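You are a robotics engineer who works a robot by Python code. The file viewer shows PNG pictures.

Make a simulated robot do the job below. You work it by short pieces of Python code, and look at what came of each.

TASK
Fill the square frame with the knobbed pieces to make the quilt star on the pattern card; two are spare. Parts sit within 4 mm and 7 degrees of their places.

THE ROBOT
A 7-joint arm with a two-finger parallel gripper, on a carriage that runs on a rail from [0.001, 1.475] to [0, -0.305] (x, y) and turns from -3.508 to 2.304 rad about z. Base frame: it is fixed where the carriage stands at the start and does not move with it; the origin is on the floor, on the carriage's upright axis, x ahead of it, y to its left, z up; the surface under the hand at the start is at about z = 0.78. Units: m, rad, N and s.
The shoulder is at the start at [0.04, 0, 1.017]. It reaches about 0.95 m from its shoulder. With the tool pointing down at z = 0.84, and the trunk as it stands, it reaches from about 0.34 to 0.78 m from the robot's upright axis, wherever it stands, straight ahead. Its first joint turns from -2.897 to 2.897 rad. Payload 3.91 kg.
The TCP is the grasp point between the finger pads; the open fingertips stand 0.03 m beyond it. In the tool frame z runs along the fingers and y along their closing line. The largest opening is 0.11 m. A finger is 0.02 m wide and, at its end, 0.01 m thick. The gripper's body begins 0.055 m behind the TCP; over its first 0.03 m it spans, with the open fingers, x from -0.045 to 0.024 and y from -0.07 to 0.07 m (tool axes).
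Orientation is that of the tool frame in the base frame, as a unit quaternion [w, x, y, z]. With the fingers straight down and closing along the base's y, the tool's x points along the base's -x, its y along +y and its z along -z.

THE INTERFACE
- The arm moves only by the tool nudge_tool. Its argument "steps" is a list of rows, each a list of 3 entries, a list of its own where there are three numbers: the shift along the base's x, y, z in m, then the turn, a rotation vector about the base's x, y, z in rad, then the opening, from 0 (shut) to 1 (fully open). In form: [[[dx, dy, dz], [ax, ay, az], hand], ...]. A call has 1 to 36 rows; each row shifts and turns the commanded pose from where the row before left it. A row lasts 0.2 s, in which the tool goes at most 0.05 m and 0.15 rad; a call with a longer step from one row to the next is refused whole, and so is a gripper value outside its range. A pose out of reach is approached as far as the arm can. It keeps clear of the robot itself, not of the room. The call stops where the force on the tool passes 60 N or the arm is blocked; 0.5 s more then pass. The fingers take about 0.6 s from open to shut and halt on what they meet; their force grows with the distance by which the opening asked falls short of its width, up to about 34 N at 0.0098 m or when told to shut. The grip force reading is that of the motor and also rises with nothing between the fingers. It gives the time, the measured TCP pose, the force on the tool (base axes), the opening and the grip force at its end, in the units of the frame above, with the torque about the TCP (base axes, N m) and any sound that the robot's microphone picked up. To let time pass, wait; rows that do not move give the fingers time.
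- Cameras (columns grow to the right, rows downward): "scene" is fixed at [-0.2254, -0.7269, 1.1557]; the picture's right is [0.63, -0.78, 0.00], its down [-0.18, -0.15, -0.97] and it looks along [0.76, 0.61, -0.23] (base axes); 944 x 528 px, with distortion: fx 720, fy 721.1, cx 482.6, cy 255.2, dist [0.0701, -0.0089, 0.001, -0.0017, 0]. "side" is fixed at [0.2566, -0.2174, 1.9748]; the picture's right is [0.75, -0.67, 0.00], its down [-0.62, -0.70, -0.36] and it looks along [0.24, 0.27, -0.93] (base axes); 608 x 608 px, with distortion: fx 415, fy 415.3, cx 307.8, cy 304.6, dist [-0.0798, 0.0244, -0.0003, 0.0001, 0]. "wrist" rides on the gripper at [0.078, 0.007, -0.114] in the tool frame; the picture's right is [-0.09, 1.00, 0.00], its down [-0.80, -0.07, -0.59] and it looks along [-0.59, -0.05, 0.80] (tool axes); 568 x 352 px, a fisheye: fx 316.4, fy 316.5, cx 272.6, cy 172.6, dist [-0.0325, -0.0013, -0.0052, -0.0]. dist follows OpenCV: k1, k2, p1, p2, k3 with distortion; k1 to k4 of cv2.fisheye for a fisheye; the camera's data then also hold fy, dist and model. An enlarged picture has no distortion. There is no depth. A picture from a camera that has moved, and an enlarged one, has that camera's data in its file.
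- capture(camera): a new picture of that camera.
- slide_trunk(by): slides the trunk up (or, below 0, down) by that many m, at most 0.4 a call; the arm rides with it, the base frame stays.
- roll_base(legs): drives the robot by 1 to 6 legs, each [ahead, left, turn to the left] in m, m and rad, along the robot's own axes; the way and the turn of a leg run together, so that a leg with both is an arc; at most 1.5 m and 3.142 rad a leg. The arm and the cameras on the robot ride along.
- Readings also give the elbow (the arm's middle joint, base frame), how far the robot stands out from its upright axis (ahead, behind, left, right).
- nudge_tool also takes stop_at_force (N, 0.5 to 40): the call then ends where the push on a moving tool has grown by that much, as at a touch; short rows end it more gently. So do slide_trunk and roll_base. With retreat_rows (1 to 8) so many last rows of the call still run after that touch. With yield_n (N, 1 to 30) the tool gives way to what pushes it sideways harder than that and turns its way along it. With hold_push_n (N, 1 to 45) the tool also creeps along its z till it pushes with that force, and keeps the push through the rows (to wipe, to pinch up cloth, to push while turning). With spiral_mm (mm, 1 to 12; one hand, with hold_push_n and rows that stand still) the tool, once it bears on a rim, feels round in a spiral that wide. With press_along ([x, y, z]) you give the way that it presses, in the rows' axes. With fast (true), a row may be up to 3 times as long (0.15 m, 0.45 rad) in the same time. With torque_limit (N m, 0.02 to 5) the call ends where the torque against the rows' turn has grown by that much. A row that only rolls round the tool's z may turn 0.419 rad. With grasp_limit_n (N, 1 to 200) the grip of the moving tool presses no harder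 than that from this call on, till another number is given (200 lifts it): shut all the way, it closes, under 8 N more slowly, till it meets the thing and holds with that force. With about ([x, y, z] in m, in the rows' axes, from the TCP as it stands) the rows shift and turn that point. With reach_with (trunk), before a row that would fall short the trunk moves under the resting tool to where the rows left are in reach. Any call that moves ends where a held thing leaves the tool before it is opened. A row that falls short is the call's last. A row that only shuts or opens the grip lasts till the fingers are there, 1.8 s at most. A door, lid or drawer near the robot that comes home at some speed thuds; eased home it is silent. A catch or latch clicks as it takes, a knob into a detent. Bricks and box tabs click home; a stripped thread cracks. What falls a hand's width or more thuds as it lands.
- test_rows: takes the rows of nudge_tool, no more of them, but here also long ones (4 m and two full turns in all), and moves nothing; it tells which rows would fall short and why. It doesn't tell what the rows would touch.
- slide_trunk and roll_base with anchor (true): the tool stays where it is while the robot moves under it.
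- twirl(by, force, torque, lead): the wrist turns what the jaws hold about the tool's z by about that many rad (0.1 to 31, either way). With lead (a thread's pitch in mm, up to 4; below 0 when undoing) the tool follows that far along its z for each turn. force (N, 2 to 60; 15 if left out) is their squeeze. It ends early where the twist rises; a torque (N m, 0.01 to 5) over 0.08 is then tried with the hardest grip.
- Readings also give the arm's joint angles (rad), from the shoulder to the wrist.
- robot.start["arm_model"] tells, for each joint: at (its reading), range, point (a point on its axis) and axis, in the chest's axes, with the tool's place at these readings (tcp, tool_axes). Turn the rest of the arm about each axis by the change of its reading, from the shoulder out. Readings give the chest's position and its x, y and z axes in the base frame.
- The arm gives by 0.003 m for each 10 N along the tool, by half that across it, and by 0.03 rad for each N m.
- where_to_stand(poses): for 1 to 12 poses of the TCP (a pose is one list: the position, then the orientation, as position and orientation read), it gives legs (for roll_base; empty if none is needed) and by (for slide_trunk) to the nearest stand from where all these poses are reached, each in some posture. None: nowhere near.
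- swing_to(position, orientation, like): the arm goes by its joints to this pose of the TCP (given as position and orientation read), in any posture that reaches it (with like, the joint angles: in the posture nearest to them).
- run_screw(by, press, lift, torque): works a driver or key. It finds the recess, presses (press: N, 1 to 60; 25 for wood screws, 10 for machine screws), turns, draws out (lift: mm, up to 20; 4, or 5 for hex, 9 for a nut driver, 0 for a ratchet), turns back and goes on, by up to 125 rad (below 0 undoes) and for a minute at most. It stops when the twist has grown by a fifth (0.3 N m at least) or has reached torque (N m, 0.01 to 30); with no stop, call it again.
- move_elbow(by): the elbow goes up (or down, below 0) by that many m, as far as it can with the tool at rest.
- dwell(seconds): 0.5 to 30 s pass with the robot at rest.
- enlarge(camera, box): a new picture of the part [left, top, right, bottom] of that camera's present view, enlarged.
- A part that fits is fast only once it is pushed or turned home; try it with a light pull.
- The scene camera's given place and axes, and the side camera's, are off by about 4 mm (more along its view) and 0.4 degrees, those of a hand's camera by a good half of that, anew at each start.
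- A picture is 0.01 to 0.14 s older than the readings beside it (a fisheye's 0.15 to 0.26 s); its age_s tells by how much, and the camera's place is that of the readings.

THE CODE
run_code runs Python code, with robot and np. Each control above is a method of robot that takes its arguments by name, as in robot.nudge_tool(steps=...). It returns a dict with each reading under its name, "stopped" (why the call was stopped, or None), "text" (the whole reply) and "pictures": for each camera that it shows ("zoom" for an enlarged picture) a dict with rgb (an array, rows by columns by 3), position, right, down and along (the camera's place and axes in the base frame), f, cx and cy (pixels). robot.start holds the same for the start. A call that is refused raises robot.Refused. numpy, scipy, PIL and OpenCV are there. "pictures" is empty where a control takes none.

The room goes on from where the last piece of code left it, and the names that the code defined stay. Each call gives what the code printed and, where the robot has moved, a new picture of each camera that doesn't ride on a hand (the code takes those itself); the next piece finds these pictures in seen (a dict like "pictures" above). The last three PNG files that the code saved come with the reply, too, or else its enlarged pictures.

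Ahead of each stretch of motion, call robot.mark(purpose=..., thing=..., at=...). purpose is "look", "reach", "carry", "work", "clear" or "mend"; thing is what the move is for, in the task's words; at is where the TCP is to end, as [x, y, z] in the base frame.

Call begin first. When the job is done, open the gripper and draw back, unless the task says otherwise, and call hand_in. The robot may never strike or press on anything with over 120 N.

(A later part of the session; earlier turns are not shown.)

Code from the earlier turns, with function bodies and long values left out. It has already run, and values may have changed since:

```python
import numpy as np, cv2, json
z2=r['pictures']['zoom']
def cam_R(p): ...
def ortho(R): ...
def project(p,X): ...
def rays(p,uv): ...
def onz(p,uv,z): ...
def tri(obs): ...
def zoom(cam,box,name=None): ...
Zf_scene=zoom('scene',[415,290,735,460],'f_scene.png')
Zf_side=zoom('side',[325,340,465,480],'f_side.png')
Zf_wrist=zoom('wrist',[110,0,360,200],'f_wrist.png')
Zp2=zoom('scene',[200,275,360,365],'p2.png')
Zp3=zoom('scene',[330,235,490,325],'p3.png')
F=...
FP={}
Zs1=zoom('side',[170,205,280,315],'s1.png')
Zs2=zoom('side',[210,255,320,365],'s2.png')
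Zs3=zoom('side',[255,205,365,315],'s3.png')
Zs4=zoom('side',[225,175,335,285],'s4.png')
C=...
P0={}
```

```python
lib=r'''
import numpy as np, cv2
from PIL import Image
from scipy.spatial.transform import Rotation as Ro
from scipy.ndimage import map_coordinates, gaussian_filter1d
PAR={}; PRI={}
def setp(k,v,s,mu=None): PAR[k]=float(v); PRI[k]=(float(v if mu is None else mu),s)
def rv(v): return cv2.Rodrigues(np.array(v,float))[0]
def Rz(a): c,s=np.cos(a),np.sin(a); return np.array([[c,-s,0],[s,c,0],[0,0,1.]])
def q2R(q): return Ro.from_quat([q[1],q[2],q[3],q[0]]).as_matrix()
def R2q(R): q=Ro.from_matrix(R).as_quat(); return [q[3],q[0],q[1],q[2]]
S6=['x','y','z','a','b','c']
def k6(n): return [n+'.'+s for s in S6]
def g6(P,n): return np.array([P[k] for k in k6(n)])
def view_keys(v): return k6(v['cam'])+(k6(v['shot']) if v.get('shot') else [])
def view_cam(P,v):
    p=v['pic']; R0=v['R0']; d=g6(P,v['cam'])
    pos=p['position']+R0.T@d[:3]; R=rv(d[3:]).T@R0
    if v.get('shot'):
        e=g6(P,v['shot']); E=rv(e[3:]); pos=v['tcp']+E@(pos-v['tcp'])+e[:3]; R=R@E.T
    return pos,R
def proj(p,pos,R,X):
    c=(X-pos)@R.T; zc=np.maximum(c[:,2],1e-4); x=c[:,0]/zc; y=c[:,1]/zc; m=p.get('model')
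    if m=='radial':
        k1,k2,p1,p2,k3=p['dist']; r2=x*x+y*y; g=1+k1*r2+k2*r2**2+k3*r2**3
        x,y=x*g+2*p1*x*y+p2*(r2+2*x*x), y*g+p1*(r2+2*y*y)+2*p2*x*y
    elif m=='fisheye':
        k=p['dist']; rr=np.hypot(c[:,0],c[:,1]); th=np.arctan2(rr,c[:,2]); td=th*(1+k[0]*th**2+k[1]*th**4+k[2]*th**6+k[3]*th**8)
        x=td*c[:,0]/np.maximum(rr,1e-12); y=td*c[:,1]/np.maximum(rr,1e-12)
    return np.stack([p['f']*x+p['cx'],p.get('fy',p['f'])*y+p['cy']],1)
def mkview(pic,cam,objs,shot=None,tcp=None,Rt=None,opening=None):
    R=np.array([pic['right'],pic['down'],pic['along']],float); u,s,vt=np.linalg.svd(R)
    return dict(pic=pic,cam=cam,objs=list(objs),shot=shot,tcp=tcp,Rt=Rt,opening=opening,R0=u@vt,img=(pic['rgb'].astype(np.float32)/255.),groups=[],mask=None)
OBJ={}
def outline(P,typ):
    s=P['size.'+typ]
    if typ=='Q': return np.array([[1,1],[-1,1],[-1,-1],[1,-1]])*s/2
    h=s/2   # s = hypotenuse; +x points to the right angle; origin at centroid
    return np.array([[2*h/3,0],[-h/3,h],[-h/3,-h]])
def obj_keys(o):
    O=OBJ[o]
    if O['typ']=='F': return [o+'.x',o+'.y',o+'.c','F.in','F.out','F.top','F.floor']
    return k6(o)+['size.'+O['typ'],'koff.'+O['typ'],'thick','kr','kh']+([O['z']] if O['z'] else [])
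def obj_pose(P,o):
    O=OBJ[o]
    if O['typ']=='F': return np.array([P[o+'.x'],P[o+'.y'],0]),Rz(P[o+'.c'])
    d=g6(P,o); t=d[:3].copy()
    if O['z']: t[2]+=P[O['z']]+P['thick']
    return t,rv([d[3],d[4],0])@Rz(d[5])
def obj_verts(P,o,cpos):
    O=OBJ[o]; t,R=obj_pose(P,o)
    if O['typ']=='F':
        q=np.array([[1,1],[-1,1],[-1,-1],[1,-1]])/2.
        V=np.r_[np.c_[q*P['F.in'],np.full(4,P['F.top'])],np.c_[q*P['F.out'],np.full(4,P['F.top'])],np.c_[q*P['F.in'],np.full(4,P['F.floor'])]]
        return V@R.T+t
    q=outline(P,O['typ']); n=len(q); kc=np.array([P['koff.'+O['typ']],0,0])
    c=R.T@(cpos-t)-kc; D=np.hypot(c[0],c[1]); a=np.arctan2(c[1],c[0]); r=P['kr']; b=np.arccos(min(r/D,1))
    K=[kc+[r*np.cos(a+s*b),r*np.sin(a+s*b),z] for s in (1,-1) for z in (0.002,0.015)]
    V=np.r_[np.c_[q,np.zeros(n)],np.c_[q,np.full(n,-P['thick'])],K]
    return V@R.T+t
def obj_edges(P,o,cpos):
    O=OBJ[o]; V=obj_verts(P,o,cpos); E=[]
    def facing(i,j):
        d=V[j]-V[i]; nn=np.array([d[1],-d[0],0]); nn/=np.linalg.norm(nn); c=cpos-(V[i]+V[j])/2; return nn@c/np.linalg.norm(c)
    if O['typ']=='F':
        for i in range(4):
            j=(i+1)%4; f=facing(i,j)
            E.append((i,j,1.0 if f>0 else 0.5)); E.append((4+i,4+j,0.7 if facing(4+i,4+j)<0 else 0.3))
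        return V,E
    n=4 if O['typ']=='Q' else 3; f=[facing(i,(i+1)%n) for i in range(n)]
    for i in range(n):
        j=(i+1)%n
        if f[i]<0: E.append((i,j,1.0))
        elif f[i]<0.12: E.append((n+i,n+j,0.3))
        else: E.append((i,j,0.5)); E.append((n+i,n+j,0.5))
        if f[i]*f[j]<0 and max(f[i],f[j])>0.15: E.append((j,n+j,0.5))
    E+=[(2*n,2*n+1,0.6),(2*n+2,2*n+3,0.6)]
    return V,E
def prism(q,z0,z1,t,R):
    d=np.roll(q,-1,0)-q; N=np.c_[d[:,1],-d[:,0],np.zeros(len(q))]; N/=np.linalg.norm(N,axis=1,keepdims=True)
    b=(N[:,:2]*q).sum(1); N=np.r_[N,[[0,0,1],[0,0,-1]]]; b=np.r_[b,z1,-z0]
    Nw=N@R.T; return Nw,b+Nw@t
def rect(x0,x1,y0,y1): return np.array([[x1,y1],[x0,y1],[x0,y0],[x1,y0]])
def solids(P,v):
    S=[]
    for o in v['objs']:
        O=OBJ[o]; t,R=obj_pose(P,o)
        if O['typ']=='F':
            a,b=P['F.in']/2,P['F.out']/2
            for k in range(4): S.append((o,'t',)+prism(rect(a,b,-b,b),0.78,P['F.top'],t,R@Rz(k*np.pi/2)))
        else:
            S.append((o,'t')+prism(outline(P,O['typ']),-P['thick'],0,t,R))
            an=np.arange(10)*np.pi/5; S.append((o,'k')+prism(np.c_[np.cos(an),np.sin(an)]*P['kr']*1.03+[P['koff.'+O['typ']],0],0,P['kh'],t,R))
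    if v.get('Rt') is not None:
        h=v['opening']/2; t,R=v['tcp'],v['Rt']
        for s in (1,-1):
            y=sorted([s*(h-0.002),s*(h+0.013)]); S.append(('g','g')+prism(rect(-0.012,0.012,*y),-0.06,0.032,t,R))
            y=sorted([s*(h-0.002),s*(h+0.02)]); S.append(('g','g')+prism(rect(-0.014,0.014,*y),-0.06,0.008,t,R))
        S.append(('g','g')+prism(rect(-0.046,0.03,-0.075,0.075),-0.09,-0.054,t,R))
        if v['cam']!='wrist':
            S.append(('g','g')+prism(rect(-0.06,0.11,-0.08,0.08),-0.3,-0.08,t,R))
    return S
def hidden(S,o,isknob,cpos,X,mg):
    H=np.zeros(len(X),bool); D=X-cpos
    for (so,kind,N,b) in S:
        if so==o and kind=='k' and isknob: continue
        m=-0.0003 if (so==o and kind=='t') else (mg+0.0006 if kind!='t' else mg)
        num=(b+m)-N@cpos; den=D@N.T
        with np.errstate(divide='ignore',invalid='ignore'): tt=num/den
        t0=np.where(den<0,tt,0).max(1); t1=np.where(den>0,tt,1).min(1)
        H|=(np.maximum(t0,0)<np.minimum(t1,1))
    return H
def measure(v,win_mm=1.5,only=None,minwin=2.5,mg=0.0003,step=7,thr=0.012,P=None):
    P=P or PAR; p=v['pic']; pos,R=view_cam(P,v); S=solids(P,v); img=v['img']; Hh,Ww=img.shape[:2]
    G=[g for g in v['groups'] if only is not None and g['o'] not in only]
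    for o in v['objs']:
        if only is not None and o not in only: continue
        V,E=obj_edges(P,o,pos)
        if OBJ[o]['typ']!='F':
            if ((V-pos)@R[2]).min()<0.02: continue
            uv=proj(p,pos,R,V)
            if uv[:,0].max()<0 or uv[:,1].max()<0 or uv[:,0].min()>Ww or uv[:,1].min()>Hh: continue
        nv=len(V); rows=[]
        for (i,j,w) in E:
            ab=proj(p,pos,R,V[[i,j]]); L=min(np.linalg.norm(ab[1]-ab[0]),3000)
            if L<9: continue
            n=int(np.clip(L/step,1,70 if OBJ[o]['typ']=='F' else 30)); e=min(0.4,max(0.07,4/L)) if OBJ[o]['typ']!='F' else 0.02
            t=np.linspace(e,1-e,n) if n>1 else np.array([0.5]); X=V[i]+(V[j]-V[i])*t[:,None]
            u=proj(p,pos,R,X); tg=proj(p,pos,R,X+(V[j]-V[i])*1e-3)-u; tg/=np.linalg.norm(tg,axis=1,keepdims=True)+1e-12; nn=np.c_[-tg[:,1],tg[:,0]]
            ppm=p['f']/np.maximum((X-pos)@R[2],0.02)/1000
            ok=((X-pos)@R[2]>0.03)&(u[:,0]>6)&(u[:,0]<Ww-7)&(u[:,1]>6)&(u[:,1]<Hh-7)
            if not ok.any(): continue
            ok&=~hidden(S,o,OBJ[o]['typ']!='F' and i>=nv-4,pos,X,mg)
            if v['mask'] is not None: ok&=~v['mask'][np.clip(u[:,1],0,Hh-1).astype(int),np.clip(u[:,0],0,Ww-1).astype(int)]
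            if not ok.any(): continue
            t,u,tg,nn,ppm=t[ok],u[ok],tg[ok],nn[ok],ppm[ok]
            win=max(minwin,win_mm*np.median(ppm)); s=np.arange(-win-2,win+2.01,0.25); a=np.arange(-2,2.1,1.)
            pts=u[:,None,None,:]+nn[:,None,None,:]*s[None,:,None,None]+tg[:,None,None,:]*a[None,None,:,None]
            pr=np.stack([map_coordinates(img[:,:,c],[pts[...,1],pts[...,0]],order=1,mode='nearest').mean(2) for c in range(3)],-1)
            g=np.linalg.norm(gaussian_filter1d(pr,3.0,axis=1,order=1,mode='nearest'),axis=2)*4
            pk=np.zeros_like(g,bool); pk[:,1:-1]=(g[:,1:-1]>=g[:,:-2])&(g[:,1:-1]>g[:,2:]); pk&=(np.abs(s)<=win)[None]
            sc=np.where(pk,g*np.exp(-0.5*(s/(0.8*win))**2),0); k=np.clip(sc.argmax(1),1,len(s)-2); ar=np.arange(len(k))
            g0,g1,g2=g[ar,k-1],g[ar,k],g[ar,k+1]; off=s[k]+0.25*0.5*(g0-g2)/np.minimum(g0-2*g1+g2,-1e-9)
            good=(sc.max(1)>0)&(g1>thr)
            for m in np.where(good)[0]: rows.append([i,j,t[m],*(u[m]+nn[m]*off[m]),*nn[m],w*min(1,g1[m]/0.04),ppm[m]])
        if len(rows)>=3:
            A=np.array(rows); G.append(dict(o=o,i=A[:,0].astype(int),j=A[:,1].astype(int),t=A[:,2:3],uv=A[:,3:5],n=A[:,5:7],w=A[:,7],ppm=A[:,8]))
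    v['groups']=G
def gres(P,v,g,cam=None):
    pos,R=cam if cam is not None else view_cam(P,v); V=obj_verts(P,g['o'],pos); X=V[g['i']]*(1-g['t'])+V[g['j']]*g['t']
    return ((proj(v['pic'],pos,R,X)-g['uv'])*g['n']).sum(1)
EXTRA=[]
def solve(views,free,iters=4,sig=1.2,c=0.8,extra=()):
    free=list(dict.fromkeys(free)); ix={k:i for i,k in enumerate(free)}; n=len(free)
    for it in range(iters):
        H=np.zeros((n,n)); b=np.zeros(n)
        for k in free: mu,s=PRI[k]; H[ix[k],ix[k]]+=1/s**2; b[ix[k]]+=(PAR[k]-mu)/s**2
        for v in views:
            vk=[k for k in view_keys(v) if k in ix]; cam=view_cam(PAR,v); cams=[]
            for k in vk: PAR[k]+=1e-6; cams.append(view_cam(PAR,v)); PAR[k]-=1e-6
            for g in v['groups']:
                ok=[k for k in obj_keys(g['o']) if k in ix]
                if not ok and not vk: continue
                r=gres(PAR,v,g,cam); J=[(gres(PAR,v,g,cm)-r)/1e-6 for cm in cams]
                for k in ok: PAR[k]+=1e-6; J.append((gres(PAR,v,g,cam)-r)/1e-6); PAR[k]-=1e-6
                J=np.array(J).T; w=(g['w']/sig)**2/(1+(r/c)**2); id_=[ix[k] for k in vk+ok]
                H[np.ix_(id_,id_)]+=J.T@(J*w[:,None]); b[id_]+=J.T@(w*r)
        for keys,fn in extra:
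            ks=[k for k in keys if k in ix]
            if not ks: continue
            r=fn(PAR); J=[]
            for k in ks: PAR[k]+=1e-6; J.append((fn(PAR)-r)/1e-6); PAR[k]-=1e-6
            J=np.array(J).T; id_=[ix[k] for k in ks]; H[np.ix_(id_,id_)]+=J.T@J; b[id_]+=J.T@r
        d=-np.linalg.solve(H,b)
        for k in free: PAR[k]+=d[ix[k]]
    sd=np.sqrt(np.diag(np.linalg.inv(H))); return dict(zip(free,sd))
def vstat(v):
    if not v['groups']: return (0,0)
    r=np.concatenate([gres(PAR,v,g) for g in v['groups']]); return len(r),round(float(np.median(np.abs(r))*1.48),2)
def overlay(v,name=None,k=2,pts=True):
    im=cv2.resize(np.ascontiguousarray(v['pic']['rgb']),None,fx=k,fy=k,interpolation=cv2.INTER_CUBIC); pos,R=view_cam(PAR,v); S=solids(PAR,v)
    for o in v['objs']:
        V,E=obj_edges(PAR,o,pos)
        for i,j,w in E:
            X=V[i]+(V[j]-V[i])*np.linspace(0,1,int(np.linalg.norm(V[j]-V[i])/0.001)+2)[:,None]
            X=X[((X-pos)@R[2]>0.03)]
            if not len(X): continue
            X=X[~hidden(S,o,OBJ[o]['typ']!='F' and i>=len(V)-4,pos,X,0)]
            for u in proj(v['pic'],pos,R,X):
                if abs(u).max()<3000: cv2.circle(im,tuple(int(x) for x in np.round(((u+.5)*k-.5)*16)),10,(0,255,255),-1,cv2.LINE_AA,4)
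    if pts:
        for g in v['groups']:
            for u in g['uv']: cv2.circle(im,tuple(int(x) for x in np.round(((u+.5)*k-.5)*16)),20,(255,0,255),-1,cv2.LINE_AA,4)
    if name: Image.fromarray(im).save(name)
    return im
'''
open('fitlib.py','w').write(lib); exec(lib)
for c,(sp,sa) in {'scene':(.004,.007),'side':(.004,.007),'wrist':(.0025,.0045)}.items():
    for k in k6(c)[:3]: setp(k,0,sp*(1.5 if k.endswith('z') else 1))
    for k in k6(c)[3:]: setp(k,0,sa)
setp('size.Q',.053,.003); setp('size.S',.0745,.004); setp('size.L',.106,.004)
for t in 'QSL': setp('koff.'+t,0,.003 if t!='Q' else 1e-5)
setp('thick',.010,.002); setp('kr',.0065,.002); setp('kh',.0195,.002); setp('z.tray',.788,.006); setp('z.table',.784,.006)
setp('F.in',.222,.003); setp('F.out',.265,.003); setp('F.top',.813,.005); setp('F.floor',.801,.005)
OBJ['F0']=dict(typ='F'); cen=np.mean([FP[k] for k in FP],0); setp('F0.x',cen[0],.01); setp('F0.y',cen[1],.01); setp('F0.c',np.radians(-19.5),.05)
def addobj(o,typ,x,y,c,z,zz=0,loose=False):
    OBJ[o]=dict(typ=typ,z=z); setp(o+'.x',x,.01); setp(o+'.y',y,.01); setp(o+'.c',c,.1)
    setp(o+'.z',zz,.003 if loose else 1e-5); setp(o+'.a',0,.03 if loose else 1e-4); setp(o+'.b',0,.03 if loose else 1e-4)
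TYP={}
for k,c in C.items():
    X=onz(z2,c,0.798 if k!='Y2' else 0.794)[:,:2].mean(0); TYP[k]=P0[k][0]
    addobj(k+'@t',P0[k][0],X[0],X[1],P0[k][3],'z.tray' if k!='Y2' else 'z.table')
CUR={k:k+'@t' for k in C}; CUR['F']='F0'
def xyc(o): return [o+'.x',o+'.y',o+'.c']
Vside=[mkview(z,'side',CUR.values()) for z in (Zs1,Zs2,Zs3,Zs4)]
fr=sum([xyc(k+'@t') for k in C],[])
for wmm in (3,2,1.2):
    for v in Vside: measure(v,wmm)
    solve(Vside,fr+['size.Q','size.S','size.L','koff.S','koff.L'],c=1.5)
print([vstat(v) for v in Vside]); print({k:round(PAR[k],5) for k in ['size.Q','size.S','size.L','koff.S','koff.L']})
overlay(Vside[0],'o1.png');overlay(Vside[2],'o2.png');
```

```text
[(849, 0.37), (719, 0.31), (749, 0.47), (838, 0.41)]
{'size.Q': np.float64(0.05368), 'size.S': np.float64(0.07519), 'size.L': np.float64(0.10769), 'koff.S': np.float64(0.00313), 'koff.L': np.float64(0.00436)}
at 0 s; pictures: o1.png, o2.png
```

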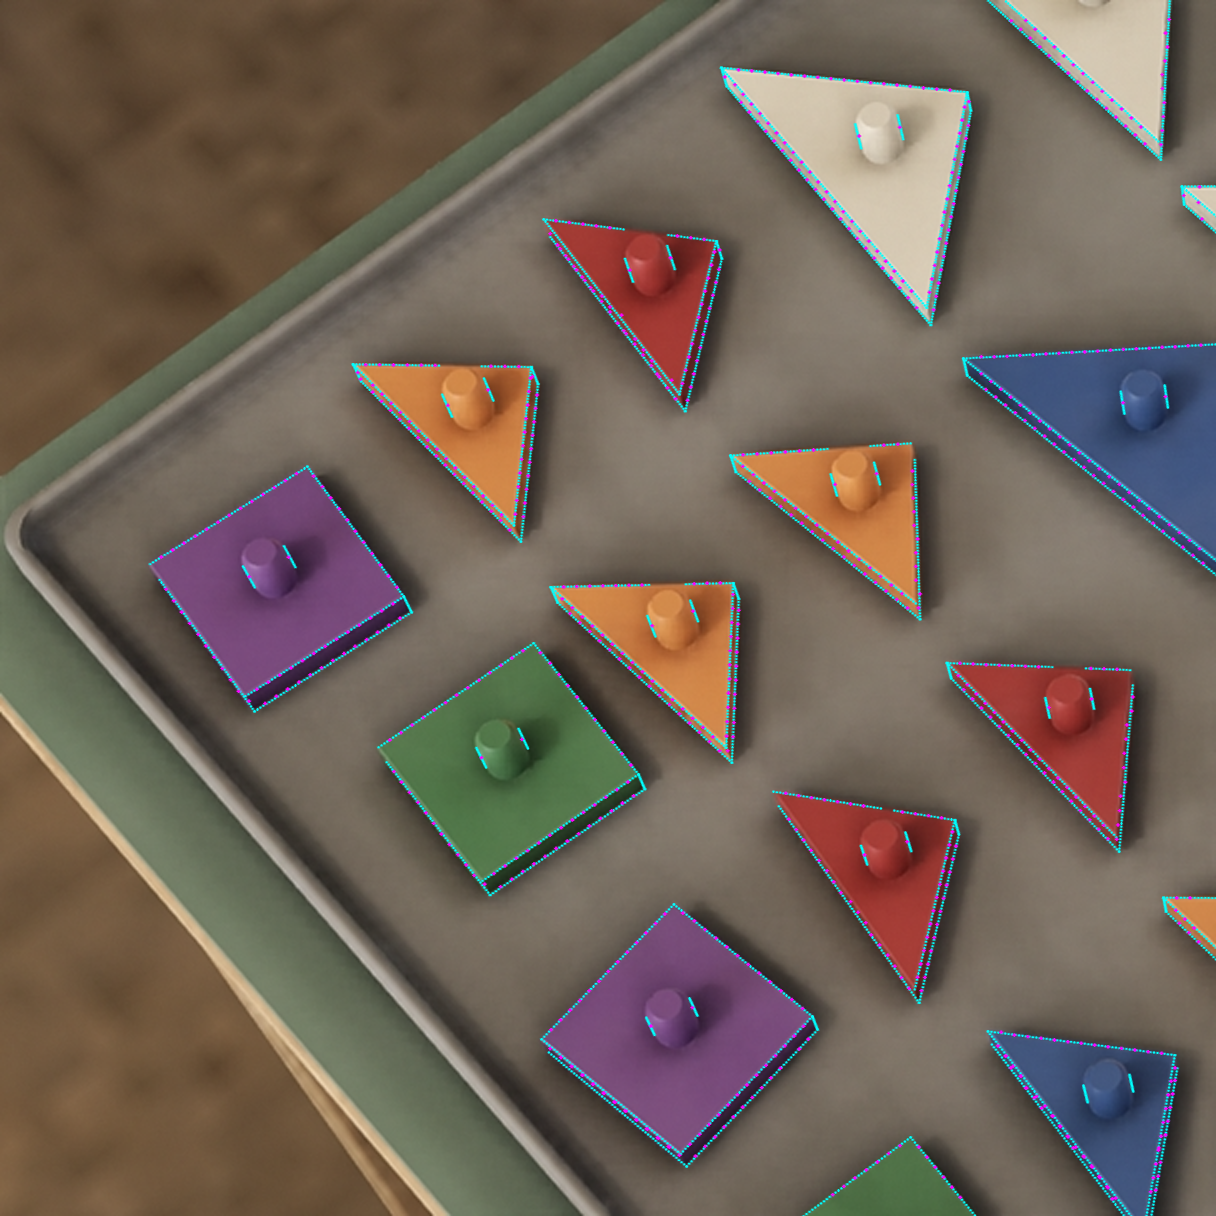

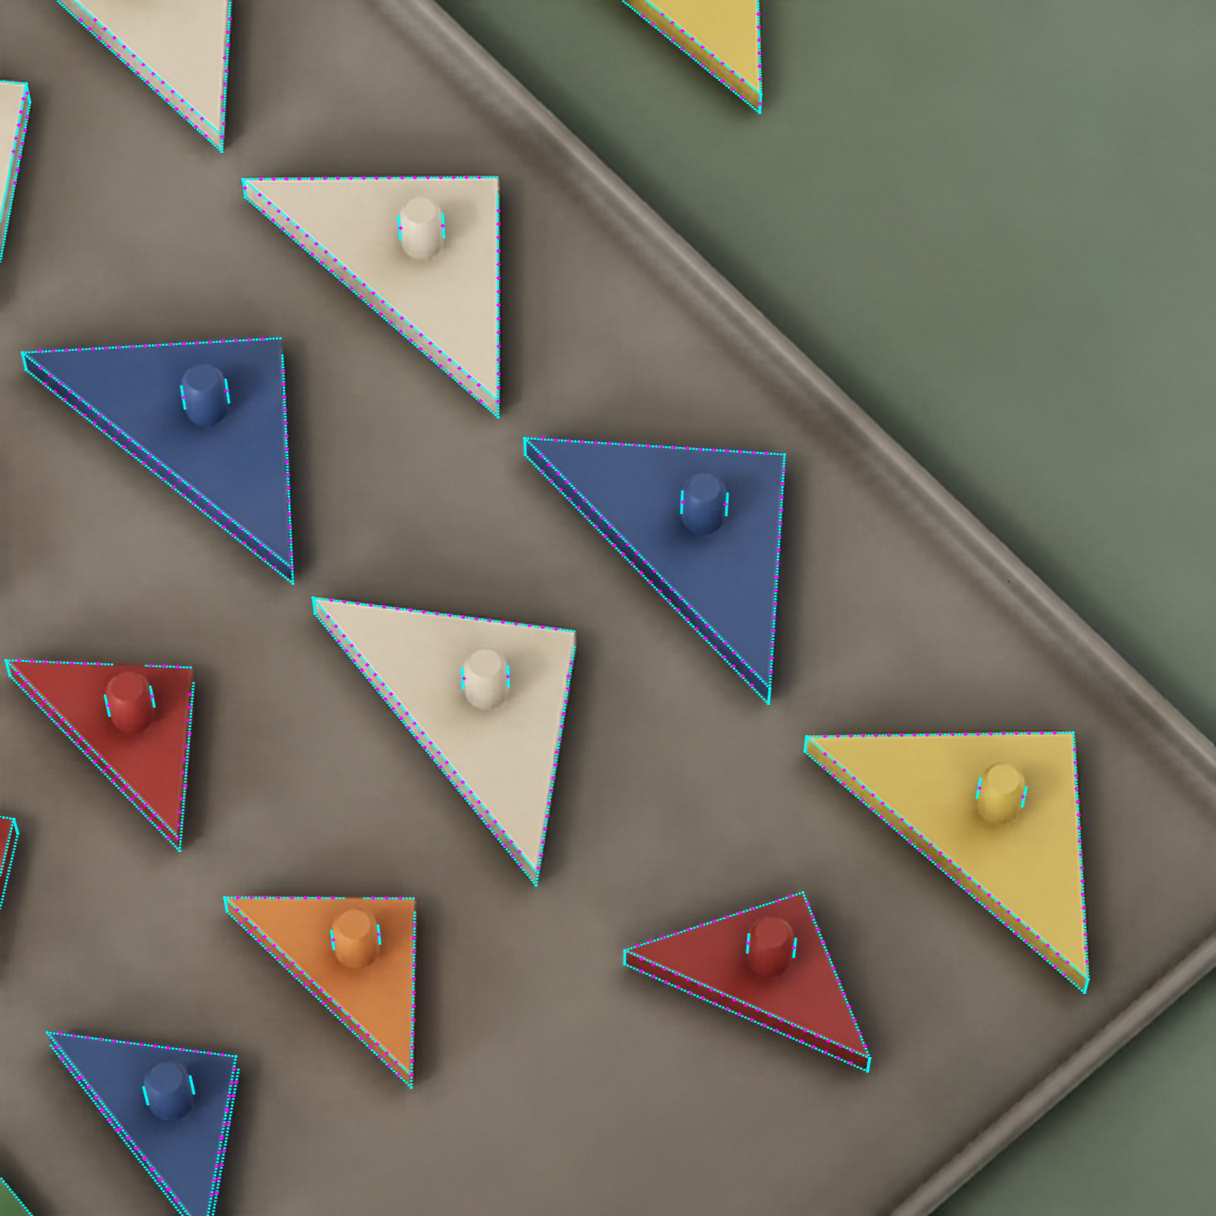

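```python
st=robot.start
T0=np.array(st['position']); RT0=q2R(st['orientation'])
Zp4=zoom('scene',[125,235,285,325]); Zp5=zoom('scene',[230,235,390,325])
Zfs=[zoom('scene',b) for b in ([420,320,580,410],[500,300,660,390],[570,335,730,425],[480,365,640,455])]
Zw1=zoom('wrist',[425,0,568,120],'w1.png'); Zw2=zoom('wrist',[425,95,568,225],'w2.png')
def newshot(n,sp=.0003,sa=.001):
    for k in k6(n)[:3]: setp(k,0,sp)
    for k in k6(n)[3:]: setp(k,0,sa)
newshot('s0')
Vscene=[mkview(z,'scene',CUR.values()) for z in [Zp2,Zp3,Zp4,Zp5]+Zfs]
vf=mkview(Zf_side,'side',CUR.values()); m=np.zeros((608,608),np.uint8); cv2.fillPoly(m,[np.array([[0,60],[200,5],[300,40],[325,140],[305,300],[240,350],[120,270],[0,345]])],1); vf['mask']=m>0
Vside.append(vf)
Vw0=[mkview(z,'wrist',CUR.values(),'s0',T0,RT0,.11) for z in (Zf_wrist,Zw1,Zw2)]
vfs=mkview(Zf_scene,'scene',[])
vm={id(Zf_scene):vfs,id(Zf_side):vf,id(Zf_wrist):Vw0[0]}
idx={'iFL':0,'iNL':1,'iNR':2,'iFR':3,'oFL':4,'oNL':5,'oNR':6,'oFR':7}
def ptres(v,o,i,uv,s=1.):
    def fn(P):
        pos,R=view_cam(P,v); return (proj(v['pic'],pos,R,obj_verts(P,o,pos)[[i]])[0]-uv)/s
    return (view_keys(v)+obj_keys(o),fn)
ex=[ptres(vm[id(p)],'F0',idx[k],np.array(uv)) for k,o in F.items() for p,uv in o]
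ex+=[ptres(Vscene[0],'Rs@t',1,np.array([457,349])),ptres(Vscene[0],'Rs@t',2,np.array([618,386])),ptres(Vscene[0],'Rs@t',3,np.array([768,322])),
ptres(Vscene[0],'P2@t',1,np.array([44,203])),ptres(Vscene[1],'Y2@t',1,np.array([213,106])),ptres(Vscene[1],'Y2@t',0,np.array([417,98])),ptres(Vscene[1],'Y1@t',0,np.array([738,278])),ptres(Vscene[1],'W3@t',0,np.array([205,159]))]
CAMK=k6('scene')+k6('side')+k6('wrist')
SHK=['size.Q','size.S','size.L','koff.S','koff.L','thick','kr','z.tray','z.table','F.in','F.out','F.top']
solve(Vside[:4],fr+CAMK+xyc('F0')+['z.tray','z.table','F.in','F.out','F.top','size.Q','size.S','size.L'],extra=ex)
print(np.array([f(PAR) for k,f in ex]).T)
VALL=Vside+Vscene+Vw0
for wmm in (2,1.2,0.8):
    for v in VALL: measure(v,wmm)
    sd=solve(VALL,fr+CAMK+xyc('F0')+SHK,iters=3)
print([vstat(v) for v in VALL])
def show(keys,sd=None): print({k:(round(PAR[k]*1000,2),round(float(sd[k])*1000,2)) if sd else round(PAR[k]*1000,2) for k in keys}.__repr__().replace('np.float64',''))
show(SHK+xyc('F0')+CAMK,sd)
overlay(Vscene[0],'o1.png');overlay(Vw0[0],'o2.png');overlay(Vw0[1],'o3.png');
```

```text
[[ 1.347  -0.8352 -0.9298 -0.1528  0.0441 -0.6113  0.489  -0.3754  0.5952  0.2274  0.0743  0.6008 -0.3923  0.2255 -0.4206  1.5306 -2.1305 -0.2454  0.1989
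   0.067   0.0885 -0.1866 -0.254   0.2653  0.1234 -0.4705 -0.0865  0.2564]
 [ 0.237  -0.4359  0.2948 -0.202   0.142   0.1833  1.3254  1.1179  0.7649 -0.9248 -1.2236  0.1458 -0.3723 -0.9866  0.4315 -0.3943 -1.0332 -0.1296 -0.2543
   0.8896 -0.3083 -0.0217  0.0737  0.0519  0.0773 -0.0989  0.037   0.3242]]
[(855, 0.27), (723, 0.33), (753, 0.23), (843, 0.23), (313, 0.51), (1192, 0.41), (693, 0.48), (930, 0.38), (1345, 0.4), (214, 0.8), (206, 0.82), (200, 4.01), (123, 0.49), (295, 0.42), (466, 0.27), (631, 0.3)]
{'size.Q': ((54.09), 0.17), 'size.S': ((75.64), 0.25), 'size.L': ((107.93), 0.35), 'koff.S': ((3.16), 0.07), 'koff.L': ((4.48), 0.11), 'thick': ((9.44), 0.04), 'kr': ((6.16), 0.03), 'z.tray': ((788.83), 2.12), 'z.table': ((782.74), 2.12), 'F.in': ((221.35), 0.67), 'F.out': ((265.08), 0.81), 'F.top': ((812.28), 2.08), 'F0.x': ((518.81), 1.65), 'F0.y': ((-264.24), 1.71), 'F0.c': ((-346.0), 2.35), 'scene.x': ((1.2), 2.55), 'scene.y': ((2.51), 1.9), 'scene.z': ((5.25), 3.33), 'scene.a': ((0.08), 0.24), 'scene.b': ((0.45), 2.24), 'scene.c': ((2.28), 0.57), 'side.x': ((2.23), 1.98), 'side.y': ((-3.88), 2.03), 'side.z': ((0.64), 3.31), 'side.a': ((-3.67), 1.35), 'side.b': ((-3.31), 1.43), 'side.c': ((6.0), 2.22), 'wrist.x': ((-1.72), 1.55), 'wrist.y': ((1.13), 1.55), 'wrist.z': ((-0.86), 1.95), 'wrist.a': ((-0.51), 1.04), 'wrist.b': ((-1.66), 1.45), 'wrist.c': ((2.89), 1.88)}
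at 0 s; pictures: o1.png, o2.png, o3.png
```

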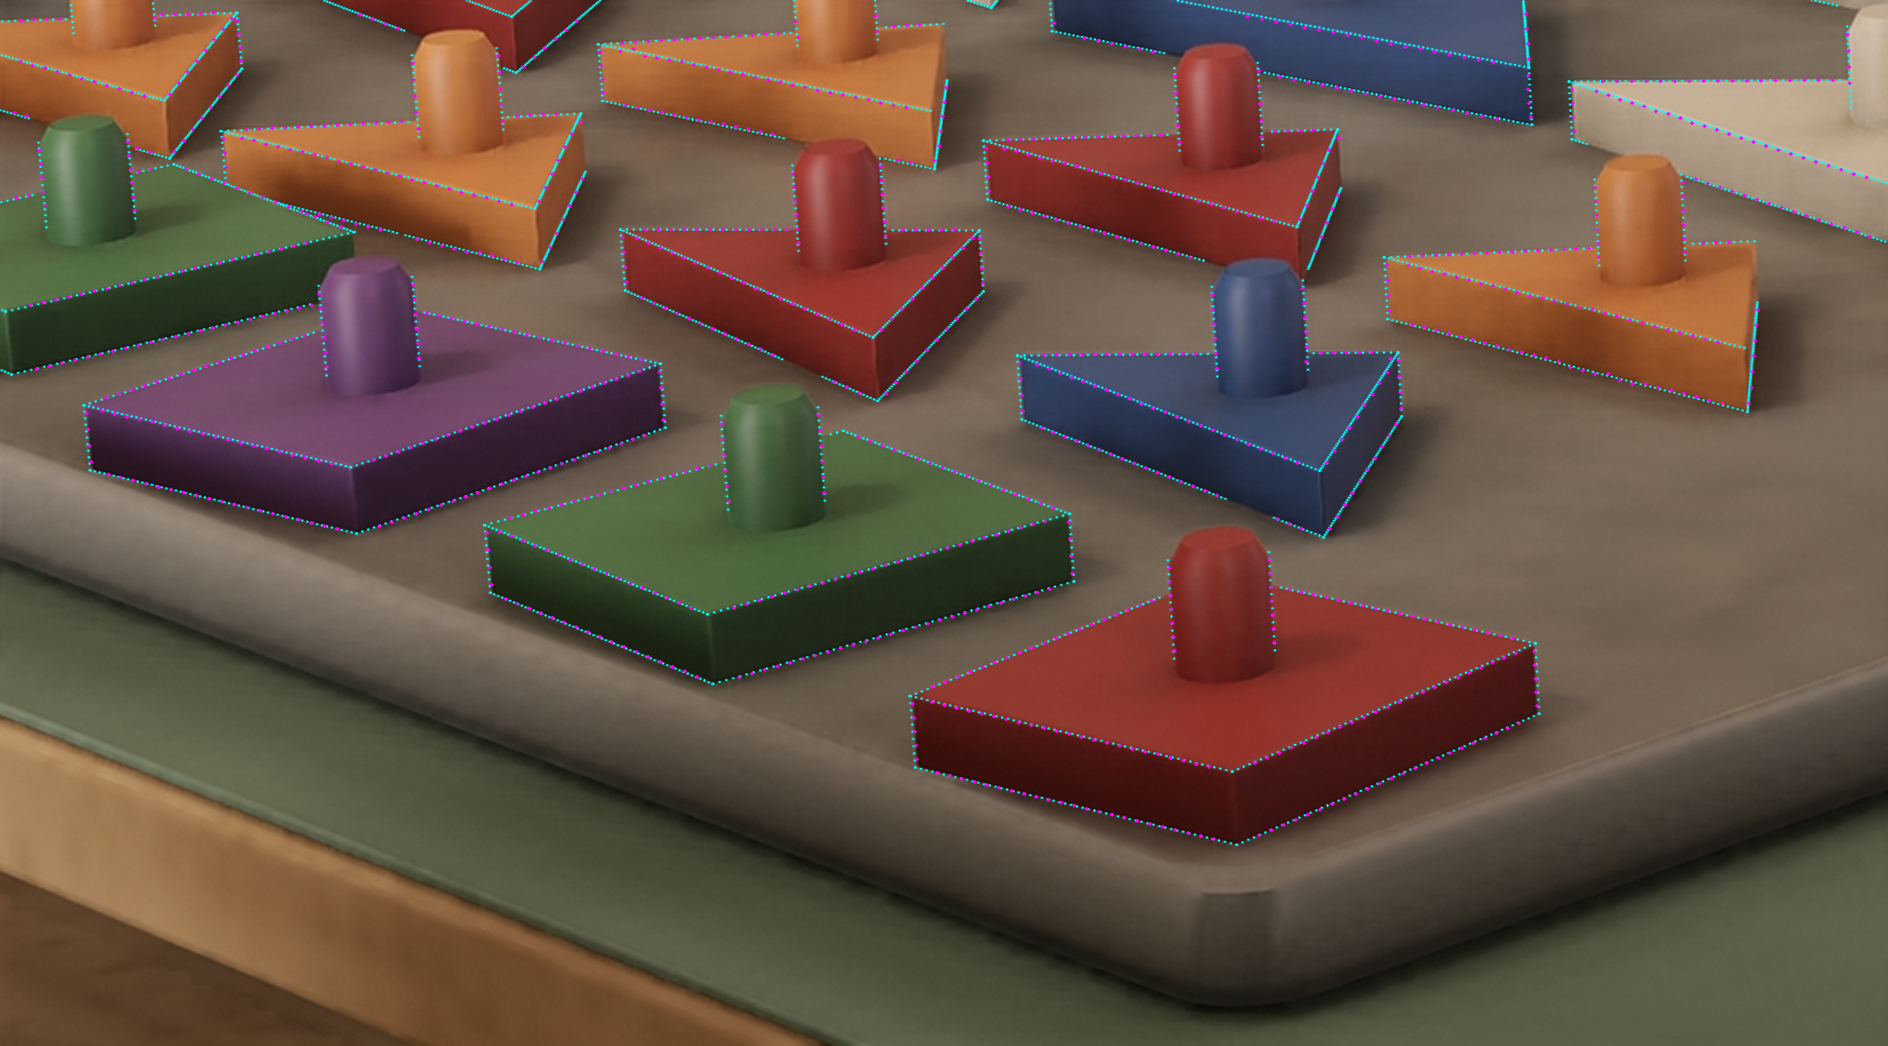

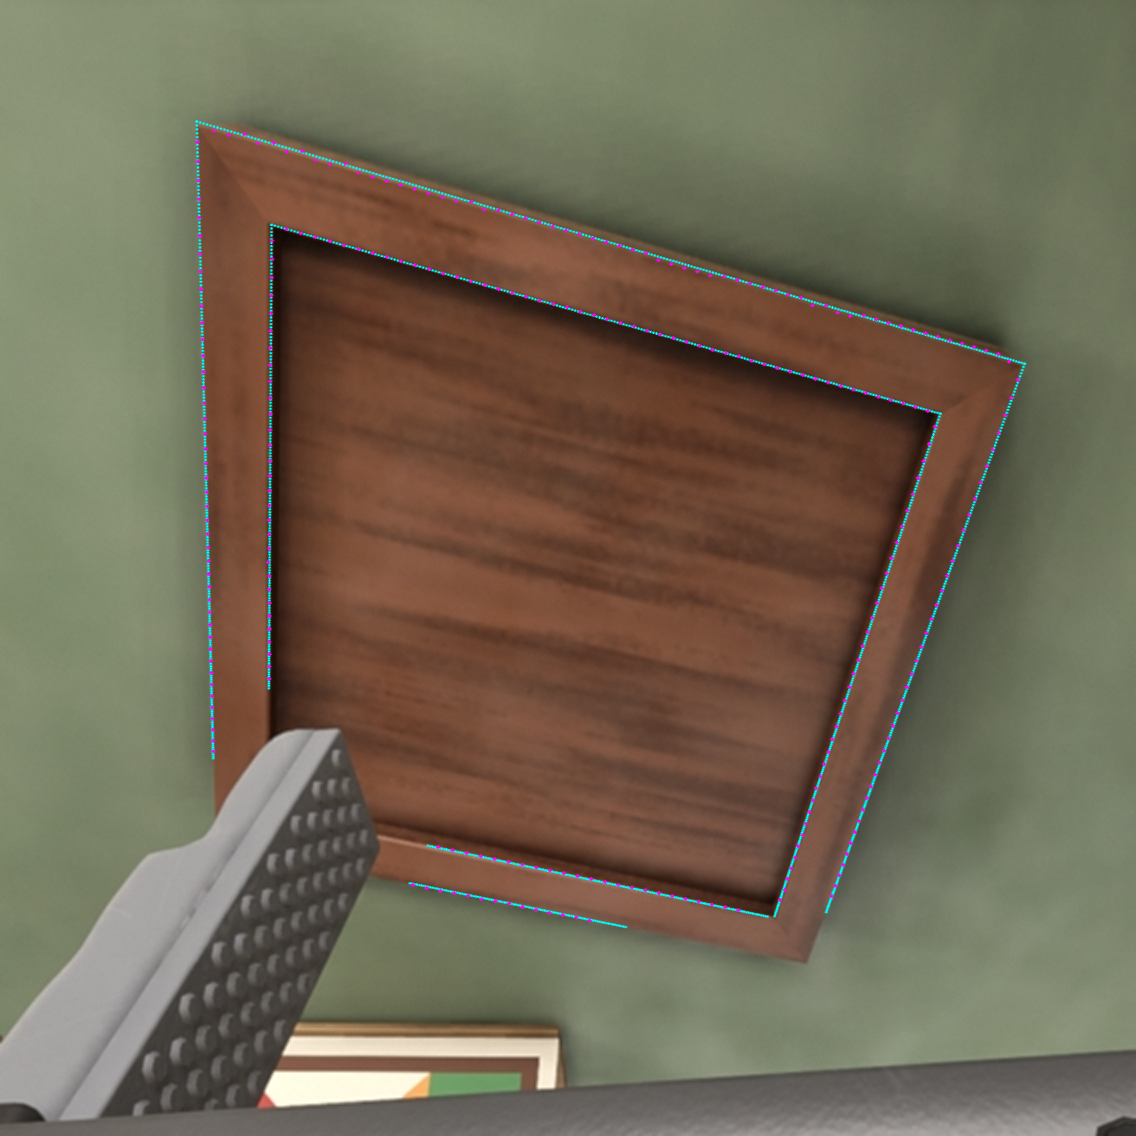

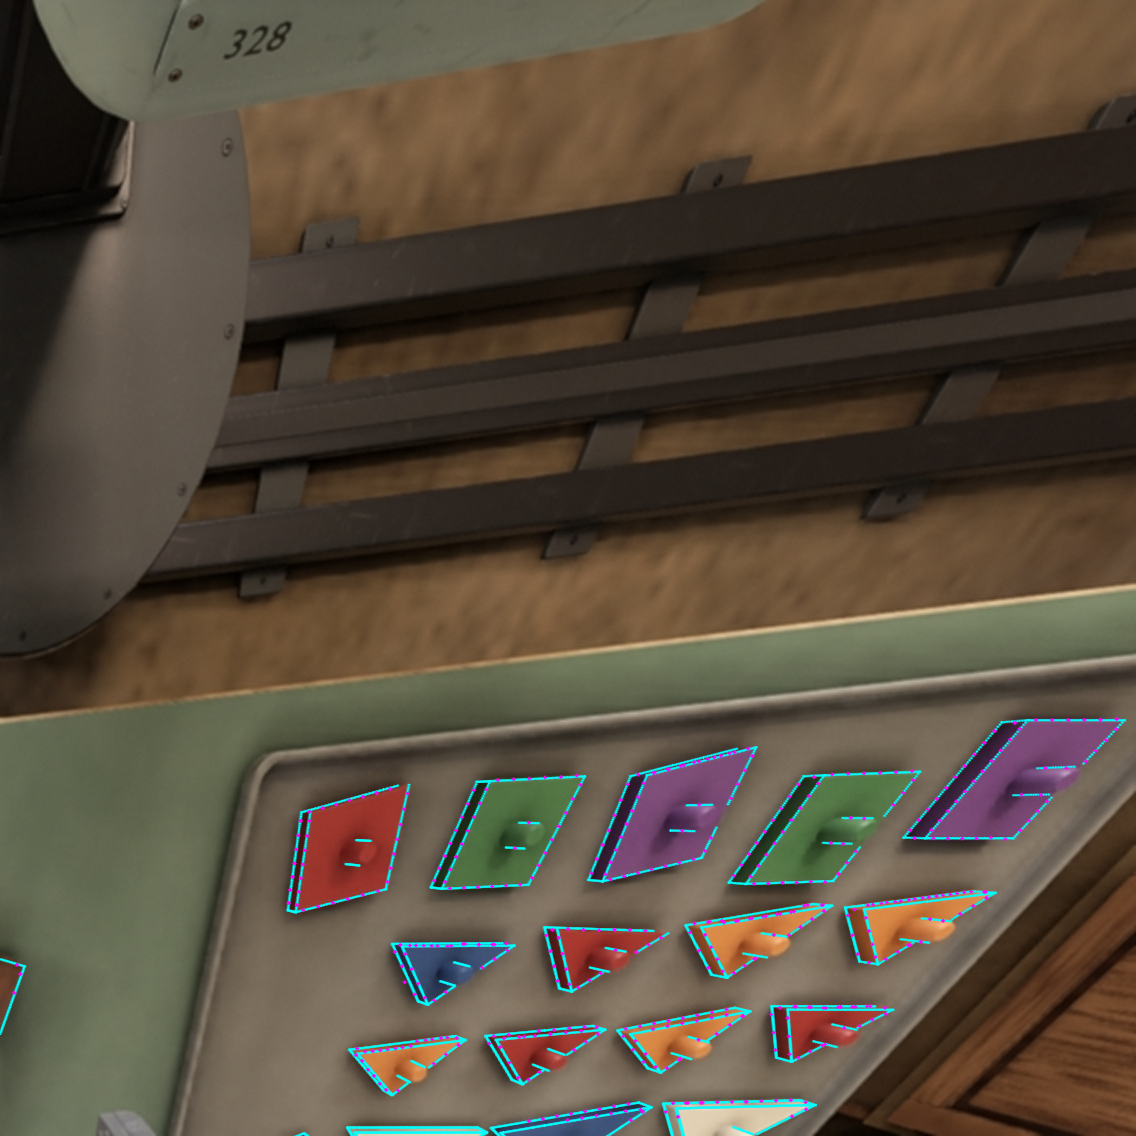

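```python
Zg1=zoom('wrist',[120,105,195,180]); Zg2=zoom('wrist',[355,90,430,165]); Zg3=zoom('scene',[392,60,552,150])
tips=np.array([[x,y,0.03] for y in(-.05505,.05505) for x in (-.01,.01)])@RT0.T+T0
Vg=[mkview(Zg1,'wrist',[],'s0',T0,RT0,.11),mkview(Zg2,'wrist',[],'s0',T0,RT0,.11),mkview(Zg3,'scene',[])]
for i,v in enumerate(Vg):
    pos,R=view_cam(PAR,v); uv=proj(v['pic'],pos,R,tips); print(uv)
    im=cv2.resize(np.ascontiguousarray(v['pic']['rgb']),None,fx=2,fy=2,interpolation=cv2.INTER_CUBIC)
    for u in uv: cv2.circle(im,tuple(int(x) for x in (u+.5)*2),4,(255,0,0),1)
    Image.fromarray(im).save(f'g{i}.png')
```

```text
[[ 451.7927  344.5653]
 [ 383.5133  134.9096]
 [1741.0936  241.7308]
 [1770.023    15.858 ]]
[[-1100.958    445.4745]
 [-1167.0827   242.4348]
 [  147.6579   345.8851]
 [  175.6743   127.1399]]
[[698.4187 476.3708]
 [635.0491 483.0518]
 [275.0667 450.9069]
 [209.2232 456.6214]]
at 0 s; pictures: g0.png, g1.png, g2.png
```

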